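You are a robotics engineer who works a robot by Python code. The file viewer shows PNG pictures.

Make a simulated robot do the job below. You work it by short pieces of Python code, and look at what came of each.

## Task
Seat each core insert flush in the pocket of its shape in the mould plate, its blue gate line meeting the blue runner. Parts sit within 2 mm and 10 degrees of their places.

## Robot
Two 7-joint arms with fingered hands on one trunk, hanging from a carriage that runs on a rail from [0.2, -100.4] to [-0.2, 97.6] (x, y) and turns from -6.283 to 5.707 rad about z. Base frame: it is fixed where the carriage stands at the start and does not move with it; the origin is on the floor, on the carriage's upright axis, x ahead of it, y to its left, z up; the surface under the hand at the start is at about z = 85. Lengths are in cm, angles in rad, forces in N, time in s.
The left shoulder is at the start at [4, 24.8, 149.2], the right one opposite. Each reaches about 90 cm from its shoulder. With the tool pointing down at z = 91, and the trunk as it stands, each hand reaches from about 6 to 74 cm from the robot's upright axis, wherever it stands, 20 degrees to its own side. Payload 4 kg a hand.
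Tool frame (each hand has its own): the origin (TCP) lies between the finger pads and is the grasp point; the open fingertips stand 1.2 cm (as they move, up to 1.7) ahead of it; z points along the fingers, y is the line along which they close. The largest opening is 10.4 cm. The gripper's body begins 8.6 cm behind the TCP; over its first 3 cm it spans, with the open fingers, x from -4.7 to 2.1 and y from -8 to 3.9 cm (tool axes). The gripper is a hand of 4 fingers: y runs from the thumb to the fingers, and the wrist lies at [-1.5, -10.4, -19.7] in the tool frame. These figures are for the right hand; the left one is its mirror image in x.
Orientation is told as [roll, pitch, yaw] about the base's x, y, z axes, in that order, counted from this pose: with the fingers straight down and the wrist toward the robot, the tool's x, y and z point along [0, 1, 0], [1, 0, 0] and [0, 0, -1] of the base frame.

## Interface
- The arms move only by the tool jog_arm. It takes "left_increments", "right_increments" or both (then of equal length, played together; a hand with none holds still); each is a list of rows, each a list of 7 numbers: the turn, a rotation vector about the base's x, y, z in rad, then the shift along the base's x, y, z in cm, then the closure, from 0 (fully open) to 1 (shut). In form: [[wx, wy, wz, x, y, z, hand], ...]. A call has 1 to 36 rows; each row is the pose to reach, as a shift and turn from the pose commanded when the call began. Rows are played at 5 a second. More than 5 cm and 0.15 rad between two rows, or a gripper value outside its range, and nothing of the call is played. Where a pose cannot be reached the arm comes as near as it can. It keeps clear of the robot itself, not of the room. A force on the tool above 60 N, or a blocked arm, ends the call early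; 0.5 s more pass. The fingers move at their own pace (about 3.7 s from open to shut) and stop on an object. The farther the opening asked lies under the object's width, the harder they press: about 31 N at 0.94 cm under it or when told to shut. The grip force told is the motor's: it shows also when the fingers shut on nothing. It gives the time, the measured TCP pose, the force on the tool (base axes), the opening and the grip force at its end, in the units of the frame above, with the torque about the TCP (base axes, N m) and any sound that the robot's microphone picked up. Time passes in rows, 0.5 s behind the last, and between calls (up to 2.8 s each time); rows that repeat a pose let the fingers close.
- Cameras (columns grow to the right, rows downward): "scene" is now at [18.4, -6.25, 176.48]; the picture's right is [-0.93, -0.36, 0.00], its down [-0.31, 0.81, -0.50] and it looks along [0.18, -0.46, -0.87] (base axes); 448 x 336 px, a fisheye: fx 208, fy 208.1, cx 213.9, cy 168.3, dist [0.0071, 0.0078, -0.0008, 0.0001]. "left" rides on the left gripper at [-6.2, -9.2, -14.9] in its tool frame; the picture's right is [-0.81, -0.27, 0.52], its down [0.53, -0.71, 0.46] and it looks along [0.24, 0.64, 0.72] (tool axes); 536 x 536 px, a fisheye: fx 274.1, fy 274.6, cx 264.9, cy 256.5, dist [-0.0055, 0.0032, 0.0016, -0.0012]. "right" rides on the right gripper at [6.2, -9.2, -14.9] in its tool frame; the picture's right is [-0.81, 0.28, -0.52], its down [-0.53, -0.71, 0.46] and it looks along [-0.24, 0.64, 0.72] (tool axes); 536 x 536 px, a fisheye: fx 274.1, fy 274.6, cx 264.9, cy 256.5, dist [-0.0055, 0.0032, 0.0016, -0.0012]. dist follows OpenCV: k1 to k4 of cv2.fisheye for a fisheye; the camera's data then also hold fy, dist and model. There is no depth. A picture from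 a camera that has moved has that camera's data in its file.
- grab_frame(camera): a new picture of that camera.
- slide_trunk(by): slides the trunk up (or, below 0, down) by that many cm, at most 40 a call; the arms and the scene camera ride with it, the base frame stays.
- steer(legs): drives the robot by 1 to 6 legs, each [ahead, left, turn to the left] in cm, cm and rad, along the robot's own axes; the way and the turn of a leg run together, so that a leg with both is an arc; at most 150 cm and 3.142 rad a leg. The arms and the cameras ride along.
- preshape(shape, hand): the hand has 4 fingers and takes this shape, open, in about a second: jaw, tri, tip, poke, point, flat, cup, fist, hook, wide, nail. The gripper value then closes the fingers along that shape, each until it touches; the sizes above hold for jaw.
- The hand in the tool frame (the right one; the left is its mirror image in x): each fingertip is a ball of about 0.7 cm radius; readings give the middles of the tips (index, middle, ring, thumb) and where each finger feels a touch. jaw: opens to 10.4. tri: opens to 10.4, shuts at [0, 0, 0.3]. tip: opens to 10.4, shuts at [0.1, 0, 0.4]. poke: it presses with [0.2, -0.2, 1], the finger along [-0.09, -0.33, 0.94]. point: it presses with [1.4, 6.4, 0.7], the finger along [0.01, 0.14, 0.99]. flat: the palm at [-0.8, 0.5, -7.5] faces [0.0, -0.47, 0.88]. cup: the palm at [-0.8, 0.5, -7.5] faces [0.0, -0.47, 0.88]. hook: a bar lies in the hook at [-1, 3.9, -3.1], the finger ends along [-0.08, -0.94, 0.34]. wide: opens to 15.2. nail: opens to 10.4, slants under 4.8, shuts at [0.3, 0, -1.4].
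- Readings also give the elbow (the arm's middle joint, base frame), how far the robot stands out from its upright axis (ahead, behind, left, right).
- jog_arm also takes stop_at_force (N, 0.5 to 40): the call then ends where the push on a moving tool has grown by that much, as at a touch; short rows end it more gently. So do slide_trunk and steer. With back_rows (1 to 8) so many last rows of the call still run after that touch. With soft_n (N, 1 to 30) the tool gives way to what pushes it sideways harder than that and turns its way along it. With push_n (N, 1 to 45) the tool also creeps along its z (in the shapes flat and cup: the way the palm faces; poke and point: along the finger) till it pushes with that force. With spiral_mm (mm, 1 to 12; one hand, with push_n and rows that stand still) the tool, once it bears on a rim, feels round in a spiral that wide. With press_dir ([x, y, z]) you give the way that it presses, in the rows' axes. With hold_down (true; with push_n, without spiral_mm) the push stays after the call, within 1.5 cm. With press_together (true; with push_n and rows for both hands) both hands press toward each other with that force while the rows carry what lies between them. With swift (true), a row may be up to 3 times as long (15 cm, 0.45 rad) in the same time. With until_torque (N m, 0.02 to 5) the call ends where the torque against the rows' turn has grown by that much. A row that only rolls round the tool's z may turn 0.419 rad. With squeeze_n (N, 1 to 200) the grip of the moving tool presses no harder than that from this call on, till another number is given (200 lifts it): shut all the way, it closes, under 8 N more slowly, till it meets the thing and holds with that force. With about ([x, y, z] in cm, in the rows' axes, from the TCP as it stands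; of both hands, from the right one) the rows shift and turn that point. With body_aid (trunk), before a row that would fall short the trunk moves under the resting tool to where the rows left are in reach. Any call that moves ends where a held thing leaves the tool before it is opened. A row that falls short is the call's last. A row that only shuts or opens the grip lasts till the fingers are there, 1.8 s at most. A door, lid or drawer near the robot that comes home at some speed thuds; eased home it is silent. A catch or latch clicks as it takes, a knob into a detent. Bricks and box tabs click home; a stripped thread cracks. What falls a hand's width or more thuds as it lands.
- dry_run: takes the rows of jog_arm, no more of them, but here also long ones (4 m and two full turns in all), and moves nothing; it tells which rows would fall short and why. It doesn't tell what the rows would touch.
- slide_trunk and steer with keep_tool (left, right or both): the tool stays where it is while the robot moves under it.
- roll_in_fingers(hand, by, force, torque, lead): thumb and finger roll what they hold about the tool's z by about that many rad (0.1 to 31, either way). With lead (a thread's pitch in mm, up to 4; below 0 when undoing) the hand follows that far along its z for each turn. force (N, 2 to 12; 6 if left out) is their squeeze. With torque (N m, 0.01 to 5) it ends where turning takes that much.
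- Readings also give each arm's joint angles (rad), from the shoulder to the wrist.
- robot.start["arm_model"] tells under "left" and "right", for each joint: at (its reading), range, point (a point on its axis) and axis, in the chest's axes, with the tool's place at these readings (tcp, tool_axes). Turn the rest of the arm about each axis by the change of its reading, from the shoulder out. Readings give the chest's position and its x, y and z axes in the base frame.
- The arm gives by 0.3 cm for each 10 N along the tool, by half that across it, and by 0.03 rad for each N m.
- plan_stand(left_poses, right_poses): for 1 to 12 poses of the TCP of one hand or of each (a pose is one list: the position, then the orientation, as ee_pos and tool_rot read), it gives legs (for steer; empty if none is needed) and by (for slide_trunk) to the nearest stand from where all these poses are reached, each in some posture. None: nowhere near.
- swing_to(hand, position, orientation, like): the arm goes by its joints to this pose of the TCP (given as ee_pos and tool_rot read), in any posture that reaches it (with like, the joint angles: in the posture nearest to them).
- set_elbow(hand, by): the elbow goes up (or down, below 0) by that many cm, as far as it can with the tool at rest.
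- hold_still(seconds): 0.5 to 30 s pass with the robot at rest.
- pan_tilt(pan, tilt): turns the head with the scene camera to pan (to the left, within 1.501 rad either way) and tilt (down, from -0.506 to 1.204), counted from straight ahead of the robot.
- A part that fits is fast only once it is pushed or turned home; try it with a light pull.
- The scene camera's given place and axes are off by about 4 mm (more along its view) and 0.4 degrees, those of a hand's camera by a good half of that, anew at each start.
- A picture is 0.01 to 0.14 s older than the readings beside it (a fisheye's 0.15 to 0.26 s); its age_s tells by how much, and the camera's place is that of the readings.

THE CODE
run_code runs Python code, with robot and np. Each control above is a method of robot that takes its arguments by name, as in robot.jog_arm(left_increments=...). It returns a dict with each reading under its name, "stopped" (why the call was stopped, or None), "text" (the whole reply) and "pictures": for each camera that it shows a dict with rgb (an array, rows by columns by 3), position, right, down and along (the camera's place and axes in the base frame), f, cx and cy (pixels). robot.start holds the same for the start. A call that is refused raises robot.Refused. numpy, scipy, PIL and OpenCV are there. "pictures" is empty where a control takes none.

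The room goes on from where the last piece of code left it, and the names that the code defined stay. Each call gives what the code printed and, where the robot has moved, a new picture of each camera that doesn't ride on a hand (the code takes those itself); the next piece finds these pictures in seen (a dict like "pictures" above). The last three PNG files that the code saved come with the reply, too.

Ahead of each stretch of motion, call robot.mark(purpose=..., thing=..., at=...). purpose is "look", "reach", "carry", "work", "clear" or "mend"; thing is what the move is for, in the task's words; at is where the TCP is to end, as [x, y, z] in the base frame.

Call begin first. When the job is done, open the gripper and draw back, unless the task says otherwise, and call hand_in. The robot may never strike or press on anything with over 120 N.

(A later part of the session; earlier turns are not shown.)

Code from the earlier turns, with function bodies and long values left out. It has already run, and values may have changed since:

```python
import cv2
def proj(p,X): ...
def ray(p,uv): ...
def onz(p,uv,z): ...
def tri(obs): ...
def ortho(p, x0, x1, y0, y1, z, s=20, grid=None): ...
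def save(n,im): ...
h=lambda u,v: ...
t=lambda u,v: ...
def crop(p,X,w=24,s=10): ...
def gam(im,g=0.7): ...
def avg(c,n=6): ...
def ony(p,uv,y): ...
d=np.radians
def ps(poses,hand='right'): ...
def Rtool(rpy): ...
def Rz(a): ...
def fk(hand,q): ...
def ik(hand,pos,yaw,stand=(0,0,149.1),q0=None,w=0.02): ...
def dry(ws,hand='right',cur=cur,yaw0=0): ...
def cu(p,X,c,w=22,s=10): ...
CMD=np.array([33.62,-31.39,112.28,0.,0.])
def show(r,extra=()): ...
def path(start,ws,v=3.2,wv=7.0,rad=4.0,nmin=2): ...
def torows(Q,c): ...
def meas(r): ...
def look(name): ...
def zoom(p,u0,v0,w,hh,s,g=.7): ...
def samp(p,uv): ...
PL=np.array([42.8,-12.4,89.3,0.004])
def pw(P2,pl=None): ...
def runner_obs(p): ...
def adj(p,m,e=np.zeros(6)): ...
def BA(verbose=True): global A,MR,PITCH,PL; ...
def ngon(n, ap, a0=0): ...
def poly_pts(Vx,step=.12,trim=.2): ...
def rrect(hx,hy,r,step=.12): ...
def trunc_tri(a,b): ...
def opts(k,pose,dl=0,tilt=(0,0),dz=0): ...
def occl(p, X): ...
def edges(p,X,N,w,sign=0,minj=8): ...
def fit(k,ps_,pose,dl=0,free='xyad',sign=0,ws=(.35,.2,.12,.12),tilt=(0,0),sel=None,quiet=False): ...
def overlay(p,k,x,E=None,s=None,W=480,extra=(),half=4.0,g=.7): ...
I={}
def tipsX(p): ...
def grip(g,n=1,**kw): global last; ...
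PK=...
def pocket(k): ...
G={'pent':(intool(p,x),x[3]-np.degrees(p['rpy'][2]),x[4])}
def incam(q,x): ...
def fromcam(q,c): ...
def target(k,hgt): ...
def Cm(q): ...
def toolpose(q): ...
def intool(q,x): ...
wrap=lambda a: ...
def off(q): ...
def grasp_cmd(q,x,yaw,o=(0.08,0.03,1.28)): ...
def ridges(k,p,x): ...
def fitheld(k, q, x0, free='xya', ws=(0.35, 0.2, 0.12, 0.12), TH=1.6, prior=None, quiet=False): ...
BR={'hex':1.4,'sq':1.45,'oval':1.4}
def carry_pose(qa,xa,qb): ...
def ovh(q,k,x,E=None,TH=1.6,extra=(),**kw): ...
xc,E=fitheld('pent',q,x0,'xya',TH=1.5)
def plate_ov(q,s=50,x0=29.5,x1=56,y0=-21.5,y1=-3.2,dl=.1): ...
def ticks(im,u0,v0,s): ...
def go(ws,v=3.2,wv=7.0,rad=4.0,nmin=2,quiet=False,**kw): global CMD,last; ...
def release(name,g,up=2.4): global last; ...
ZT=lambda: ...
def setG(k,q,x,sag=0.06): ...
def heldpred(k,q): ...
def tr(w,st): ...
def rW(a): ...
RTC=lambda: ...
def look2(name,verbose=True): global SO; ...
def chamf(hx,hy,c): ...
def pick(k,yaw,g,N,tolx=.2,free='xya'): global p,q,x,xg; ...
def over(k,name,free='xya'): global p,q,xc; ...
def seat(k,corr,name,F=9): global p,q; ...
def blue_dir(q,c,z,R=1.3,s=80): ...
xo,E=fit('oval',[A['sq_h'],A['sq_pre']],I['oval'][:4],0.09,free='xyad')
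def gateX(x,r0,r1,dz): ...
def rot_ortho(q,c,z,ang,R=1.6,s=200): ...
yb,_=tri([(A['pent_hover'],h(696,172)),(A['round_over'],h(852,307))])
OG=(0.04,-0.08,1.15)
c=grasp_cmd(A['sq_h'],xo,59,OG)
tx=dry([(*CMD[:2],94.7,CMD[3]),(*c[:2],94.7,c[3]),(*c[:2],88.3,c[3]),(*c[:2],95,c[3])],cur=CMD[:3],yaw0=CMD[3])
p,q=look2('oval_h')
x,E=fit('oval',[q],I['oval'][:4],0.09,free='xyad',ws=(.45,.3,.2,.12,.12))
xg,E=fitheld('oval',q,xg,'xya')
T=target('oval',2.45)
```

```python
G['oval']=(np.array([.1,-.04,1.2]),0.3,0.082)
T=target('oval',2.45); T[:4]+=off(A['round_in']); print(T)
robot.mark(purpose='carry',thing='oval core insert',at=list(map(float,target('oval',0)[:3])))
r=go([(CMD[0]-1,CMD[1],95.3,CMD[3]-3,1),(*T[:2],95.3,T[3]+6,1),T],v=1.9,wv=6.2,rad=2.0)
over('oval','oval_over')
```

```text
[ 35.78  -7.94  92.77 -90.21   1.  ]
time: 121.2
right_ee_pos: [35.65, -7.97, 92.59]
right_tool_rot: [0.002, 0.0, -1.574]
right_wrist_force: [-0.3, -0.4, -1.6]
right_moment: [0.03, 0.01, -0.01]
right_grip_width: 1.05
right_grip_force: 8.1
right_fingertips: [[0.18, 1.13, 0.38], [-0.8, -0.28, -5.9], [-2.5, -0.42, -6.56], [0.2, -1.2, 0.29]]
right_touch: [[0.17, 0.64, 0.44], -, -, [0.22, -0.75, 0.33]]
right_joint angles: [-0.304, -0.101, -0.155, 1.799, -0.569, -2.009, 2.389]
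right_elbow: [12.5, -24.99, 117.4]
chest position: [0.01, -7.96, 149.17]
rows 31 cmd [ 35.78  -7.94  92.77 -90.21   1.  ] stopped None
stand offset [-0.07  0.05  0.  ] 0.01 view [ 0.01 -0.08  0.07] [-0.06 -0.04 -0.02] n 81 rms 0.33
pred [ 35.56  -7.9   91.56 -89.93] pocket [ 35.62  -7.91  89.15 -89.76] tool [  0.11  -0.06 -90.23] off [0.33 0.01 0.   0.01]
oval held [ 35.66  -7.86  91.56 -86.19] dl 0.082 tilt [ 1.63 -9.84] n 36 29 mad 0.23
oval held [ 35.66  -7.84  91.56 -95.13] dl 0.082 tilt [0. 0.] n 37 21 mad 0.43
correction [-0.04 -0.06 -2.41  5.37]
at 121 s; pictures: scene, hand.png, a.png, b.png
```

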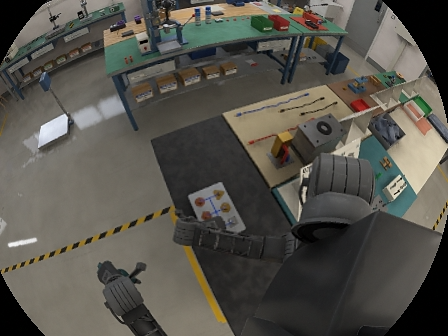

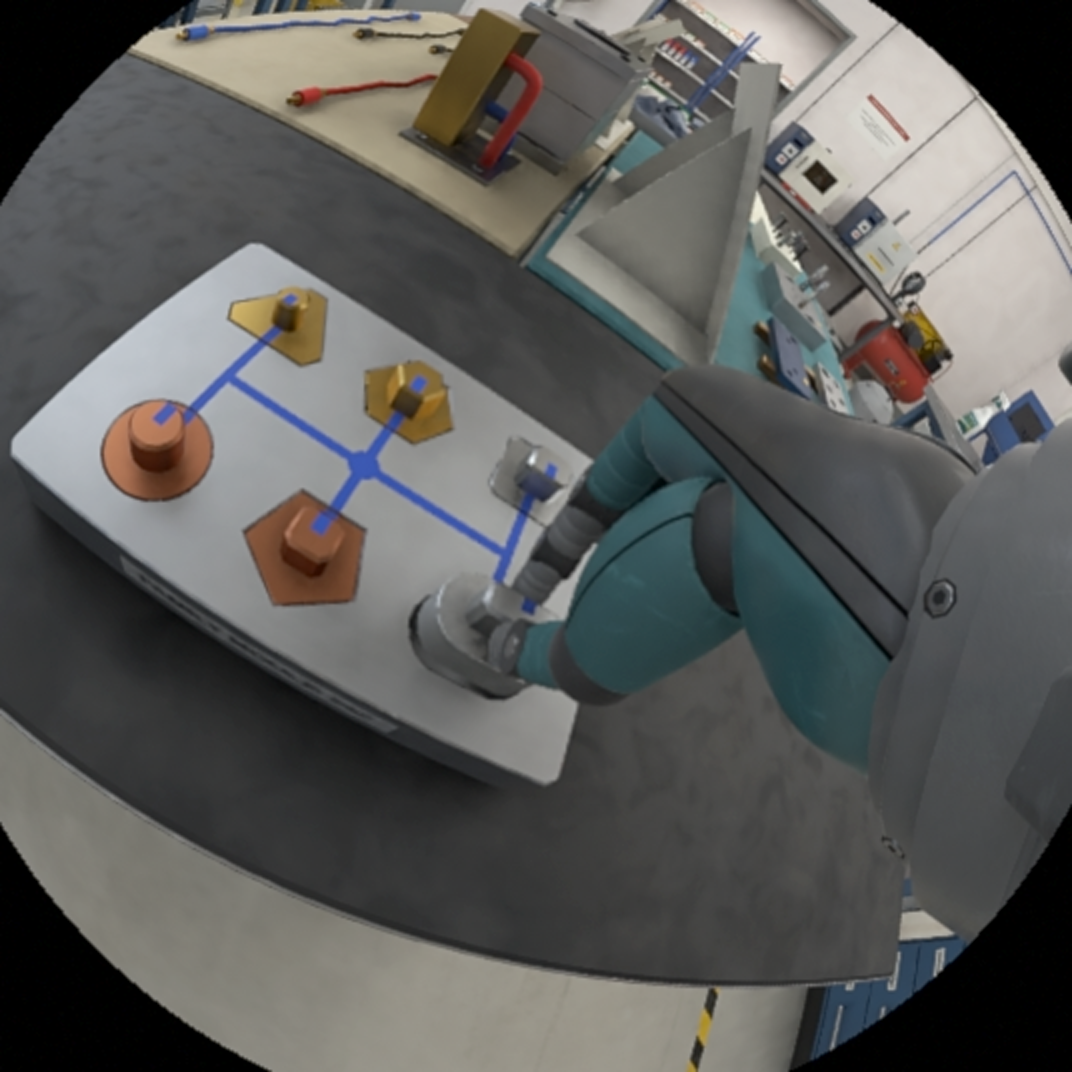

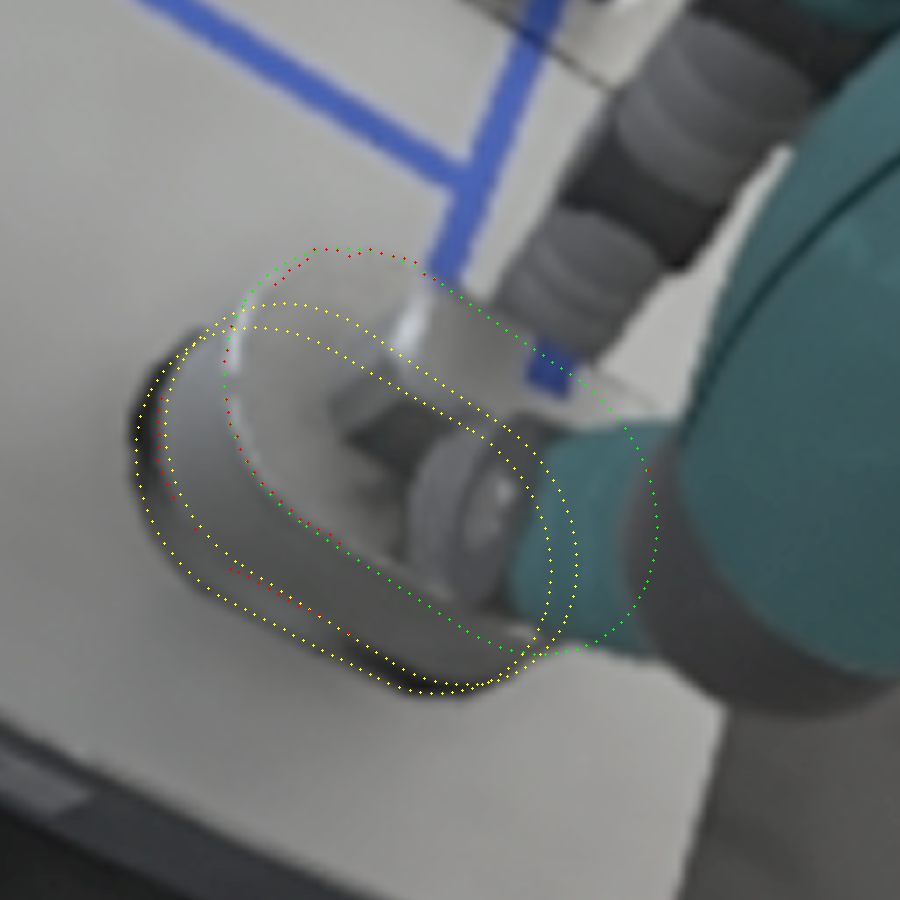

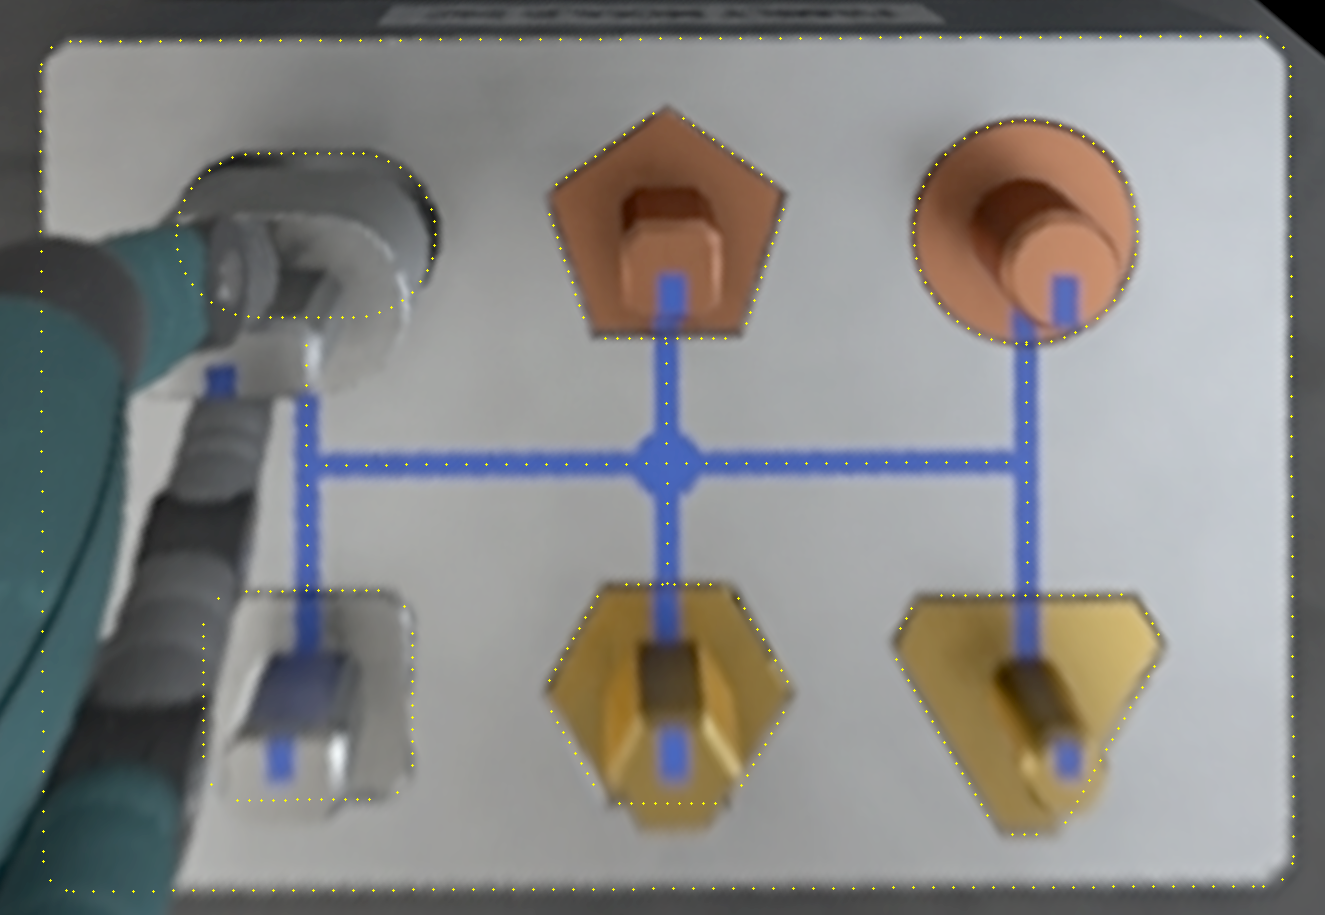

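```python
q2=dict(q); q2['rgb']=avg('right',12)['rgb']; q2.pop('_f',None)
pk=pocket('oval')
def en(q,c,z,ang,shape,dl,R=3.2,s=110,lo=40,hi=180):
    u=(np.arange(int(2*R*s))+.5)/s-R; v=u[abs(u)<2.2]; U,Vv=np.meshgrid(u,-v); a=d(ang+90)
    X=np.stack([c[0]+np.cos(a)*U-np.sin(a)*Vv,c[1]+np.sin(a)*U+np.cos(a)*Vv,np.full_like(U,z)],-1); uv=proj(q,X).astype(np.float32)
    im=cv2.remap(q['rgb'].astype(np.float32),uv[...,0],uv[...,1],cv2.INTER_CUBIC)
    im=np.clip(128+(im-cv2.GaussianBlur(im,(0,0),35))*4+(im-im.mean())*.5,0,255).astype(np.uint8)
    for P_ in opts(shape,[0,0,0,-90],dl)[0]: cv2.circle(im,(int((P_[0]+R)*s),int((2.2-P_[1])*s)),1,(255,255,0),-1)
    return im
zt=xc[2]; B=rrect(.65,1.45,.3); qg=A['oval_grip']; cg=[73.88,-31.71]
save('a.png',np.vstack([np.hstack([en(q2,pk,zt+dz,pk[3],sh,dl),en(qg,cg,87.6+dz,59.8,sh,dl)]) for dz,sh,dl in ((0,'oval',.07),(-1.6,'oval',.07),(1.55,B,0))]))
```

```text
at 121 s; pictures: a.png
```

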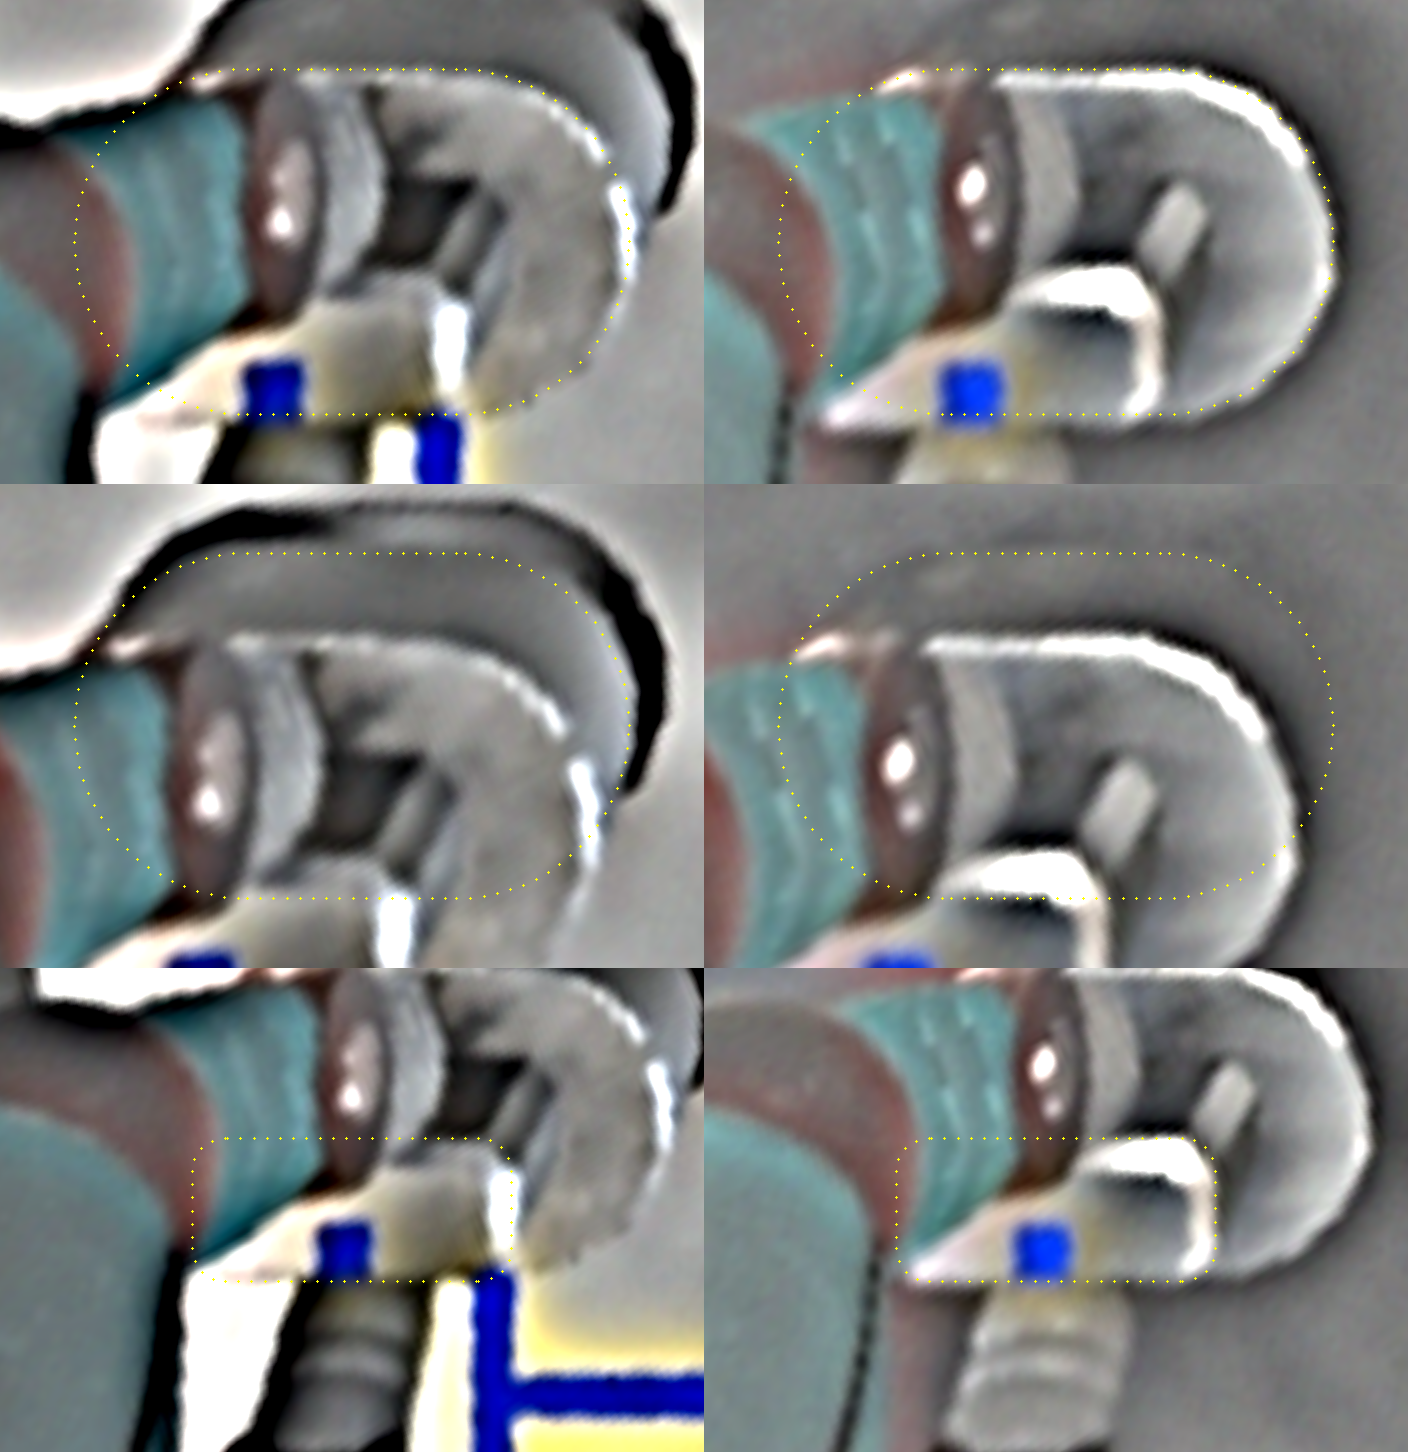

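```python
seat('oval',(-.04,0.0,0.6),'oval_in',F=8)
save('b.png',plate_ov(q,dl=.14))
```

```text
seat z 90.35656333372803
time: 124.6
right_ee_pos: [35.74, -7.9, 90.14]
right_tool_rot: [-0.001, 0.0, -1.567]
right_wrist_force: [-0.4, 1.7, 2.7]
right_moment: [-0.02, 0.0, -0.04]
right_grip_width: 1.04
right_grip_force: 8.1
right_fingertips: [[0.21, 1.05, 0.38], [-0.8, -0.28, -5.9], [-2.5, -0.42, -6.56], [0.14, -1.24, 0.33]]
right_touch: [[0.2, 0.61, 0.39], -, -, [0.14, -0.71, 0.3]]
right_joint angles: [-0.279, -0.033, -0.201, 1.723, -0.473, -1.977, 2.473]
right_elbow: [14.66, -26.01, 117.11]
chest position: [0.07, -7.99, 149.03]
rows 13 cmd [ 35.74  -7.94  90.14 -89.61   1.  ] stopped stopped in row 13 (right hand): the force on the tool changed by as much as was asked; the commanded pose now lies on the row's line, as far along as the tool got
stand offset [-0.05  0.02  0.01] 0.01 view [ 0.22 -0.18  0.02] [-0.06 -0.02  0.06] n 74 rms 0.36
pred [ 35.64  -7.87  89.14 -89.42] pocket [ 35.62  -7.91  89.15 -89.76] pocket in tool [ 0.08 -0.01  1.18]
at 125 s; pictures: scene, hand.png, a.png, b.png
```

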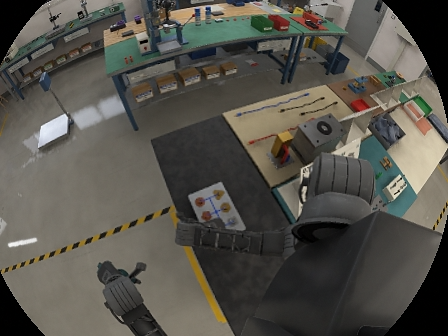

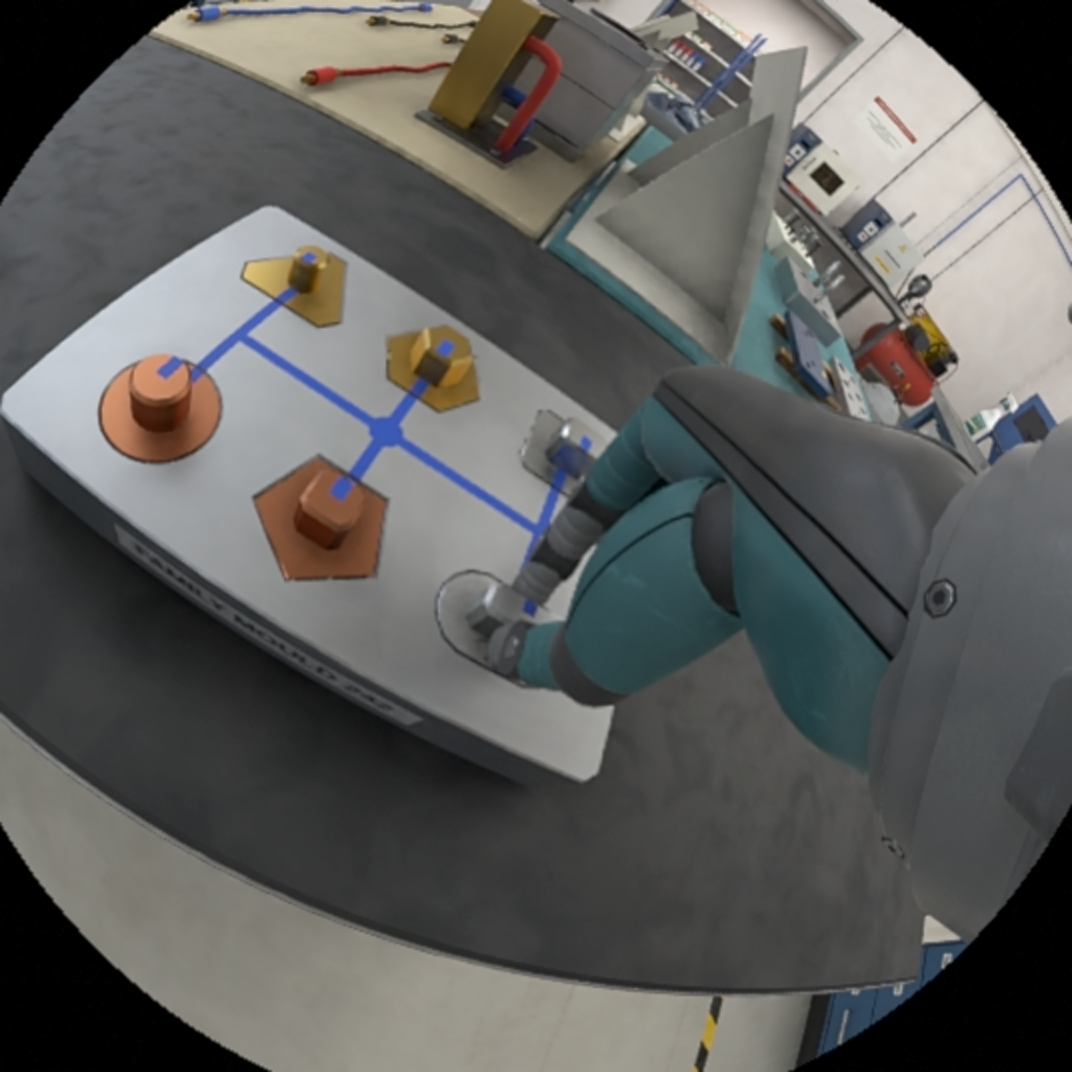

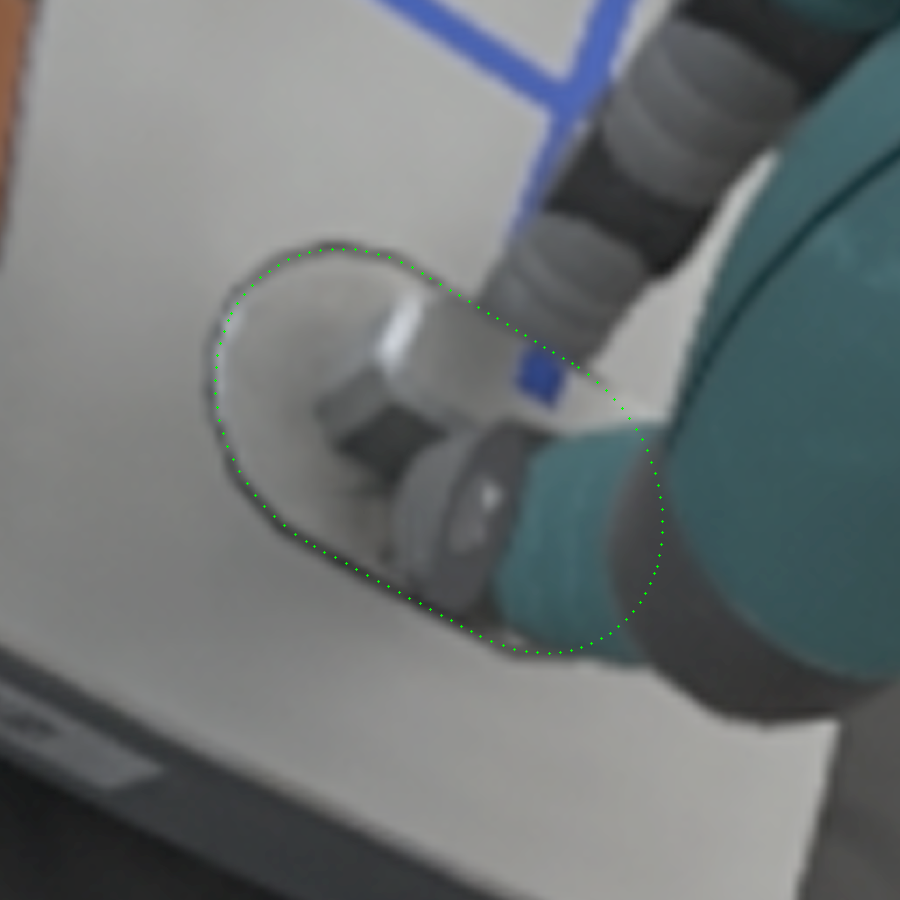

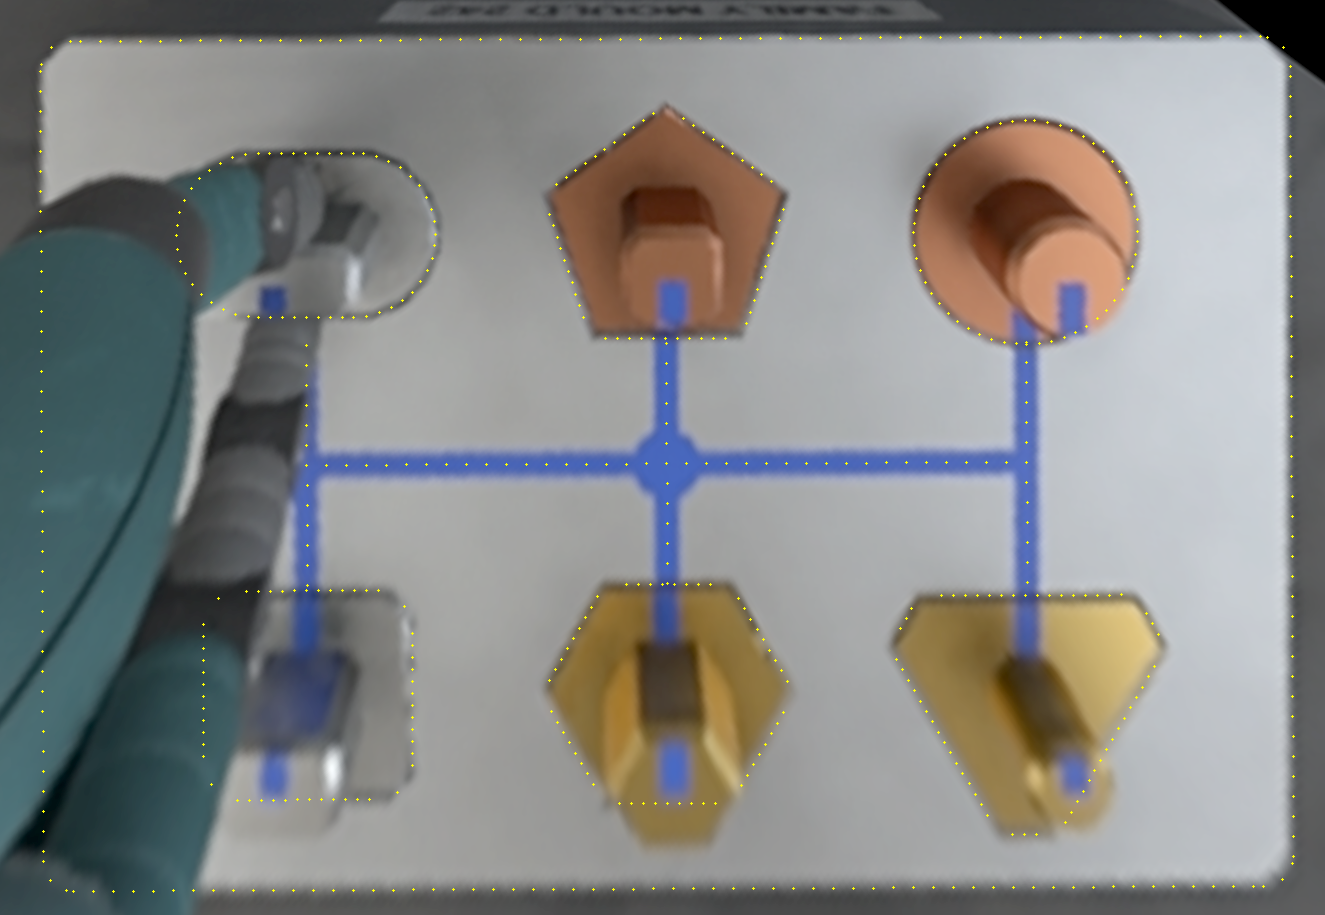

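```python
ws=[(*CMD[:2],94,CMD[3]+3,.68),(45,-22.5,102,-22,0.0)]
Q=path(CMD,ws,2.4,6,2.0); tx=robot.dry_run(right_increments=torows(Q,CMD))['text']; print(tx); assert tx.startswith('every')
release('oval core insert',0.72)
robot.mark(purpose='clear',thing='mould plate',at=[45,-22.5,102])
r=go(ws,v=2.4,wv=6,rad=2.0)
p,q=look2('final')
save('b.png',plate_ov(q,dl=.14))
for k in PK:
    pk=pocket(k); print(k,end=' '); 
    # gate line on the body, against the runner's centre line
    r0={'oval':1.15,'pent':1.5,'round':1.7,'sq':1.55,'hex':1.7,'tri':1.4}[k]
    ts=np.linspace(-.8,.8,81); sg=np.sign(PK[k][2]); o_=[]
    for rr in (r0-.1,r0,r0+.1):
        v=samp(q,proj(q,pw(np.c_[PK[k][0]+ts,np.full(81,PK[k][1]+sg*rr)]))); b=v[:,2]-v[:,0]; w=np.clip((b-b.min())/(b.max()-b.min())-.3,0,.4); o_.append((w*ts).sum()/w.sum())
    print('gate offset mm %.2f'%(10*np.mean(o_)),'deg %.1f'%np.degrees(np.mean(o_)/r0),'contrast',round(b.max()-b.min()))
```

```text
every row is in reach
right fingertips at the last pose, as now bent (base frame): [[45.9, -22.7, 101.7], [44.4, -23.2, 108.0], [43.6, -24.7, 108.7], [43.8, -21.9, 101.8]]
released 3.09 None [[0.04, 2.13, 0.37], [-0.78, -0.4, -4.76], [-2.52, -0.7, -5.54], [-0.01, -2.24, 0.28]] None
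time: 129.4
right_ee_pos: [45.07, -22.43, 102.0]
right_tool_rot: [-0.001, 0.002, -0.38]
right_wrist_force: [-0.2, -0.9, -0.4]
right_moment: [0.0, -0.01, 0.0]
right_grip_width: 9.86
right_grip_force: 0.1
right_fingertips: [[-0.03, 5.81, 0.11], [-0.88, -0.39, -4.7], [-2.48, -0.65, -5.54], [-0.04, -5.93, 0.1]]
right_joint angles: [-0.955, 0.665, 0.096, 2.374, -0.197, -1.396, 1.695]
right_elbow: [20.91, -50.66, 131.92]
chest position: [0.07, -8.01, 149.07]
rows 15 cmd [ 45.  -22.5 102.  -22.    0. ] stopped None
stand offset [-0.04  0.07 -0.01] -0.03 view [ 0.07  0.09 -0.16] [ 0.06 -0.03 -0.28] n 92 rms 0.38
oval gate offset mm 0.05 deg 0.3 contrast 102
pent gate offset mm -0.00 deg -0.0 contrast 168
round gate offset mm -0.33 deg -1.1 contrast 154
sq gate offset mm 0.05 deg 0.2 contrast 105
hex gate offset mm -0.25 deg -0.8 contrast 154
tri gate offset mm 0.14 deg 0.6 contrast 165
at 129 s; pictures: scene, hand.png, b.png
```

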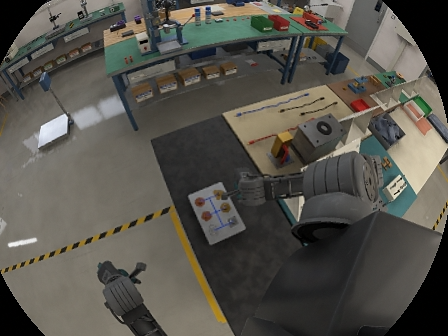

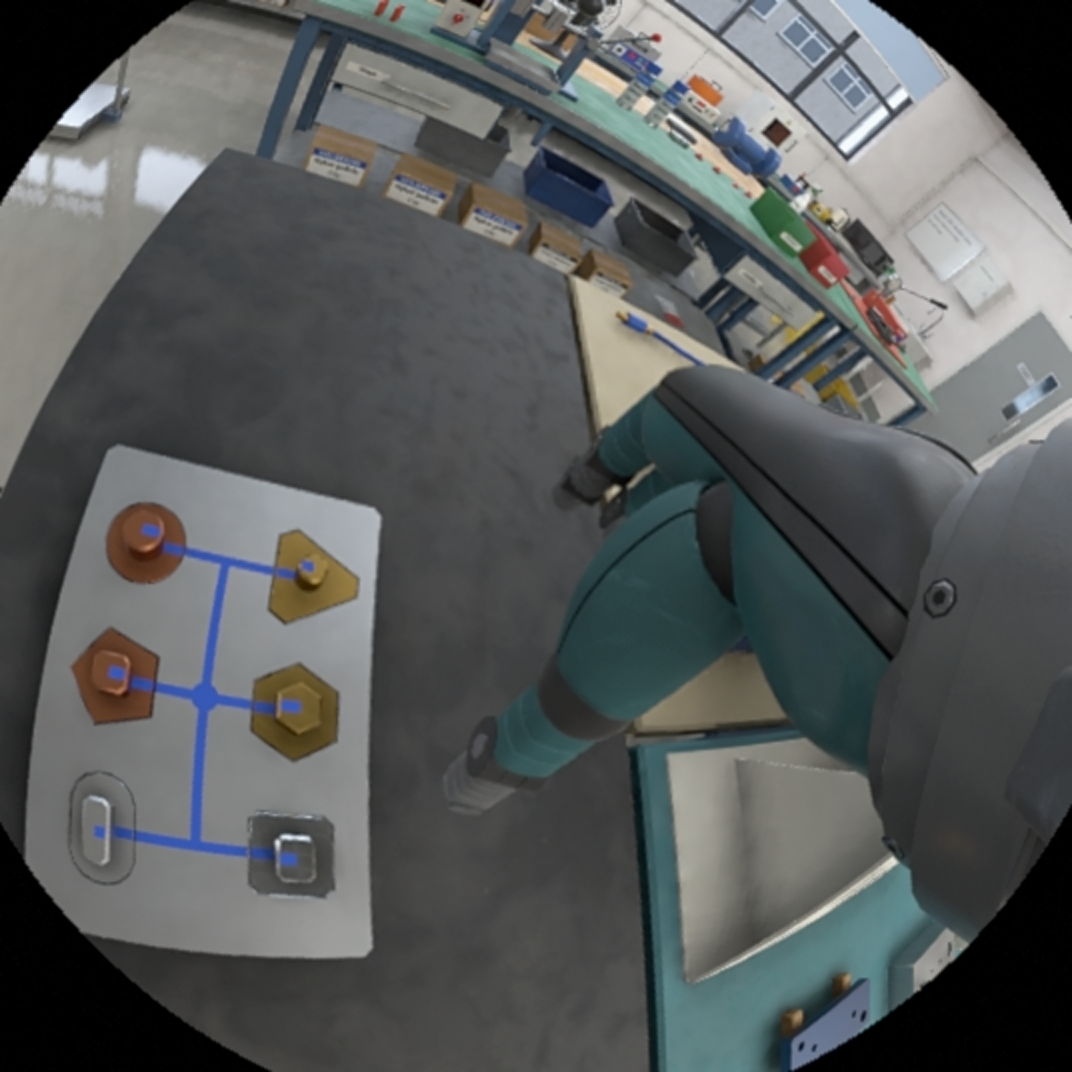

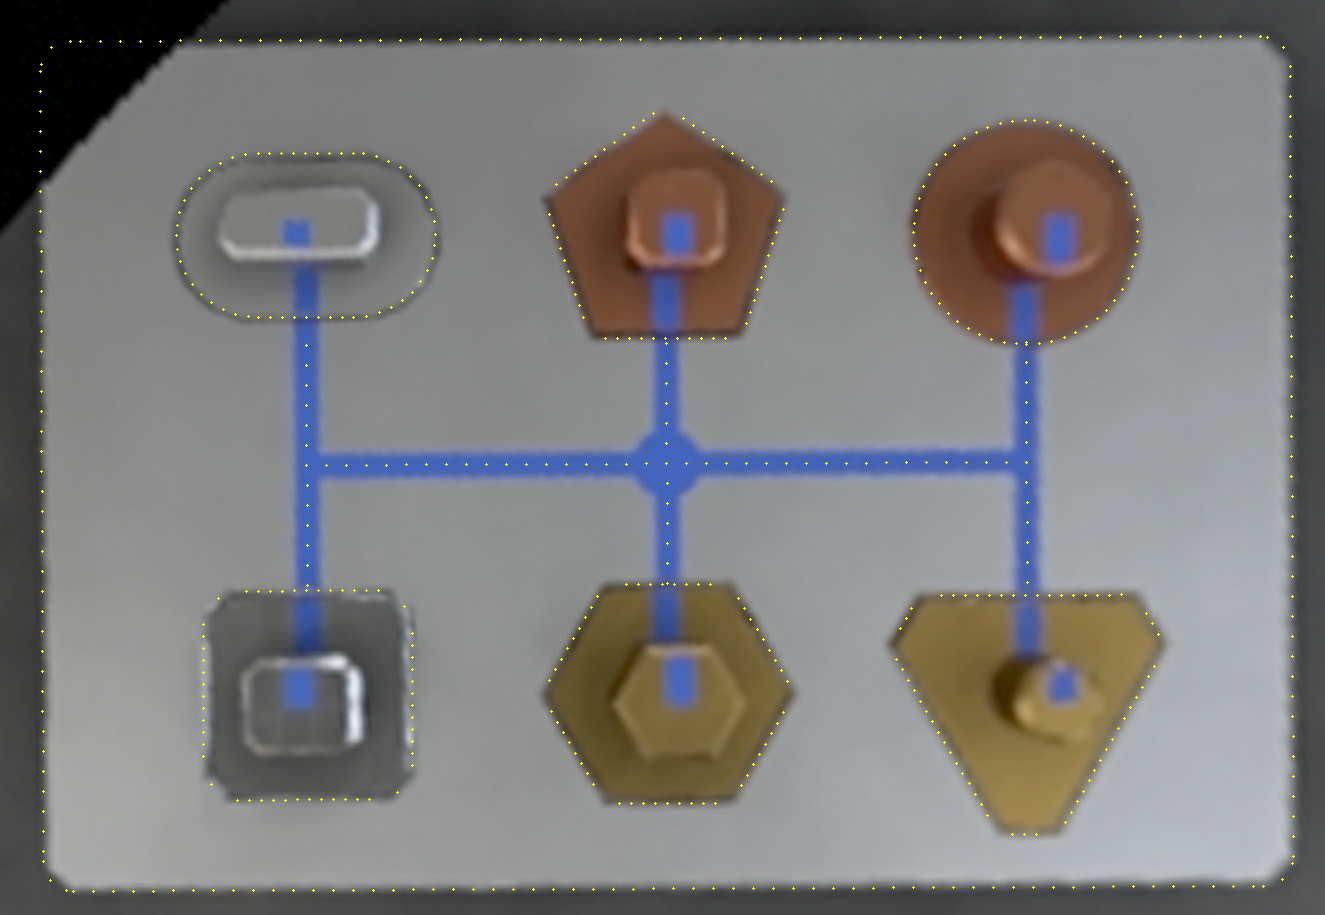

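Request:
hand_in()

```text
Handed in.
```

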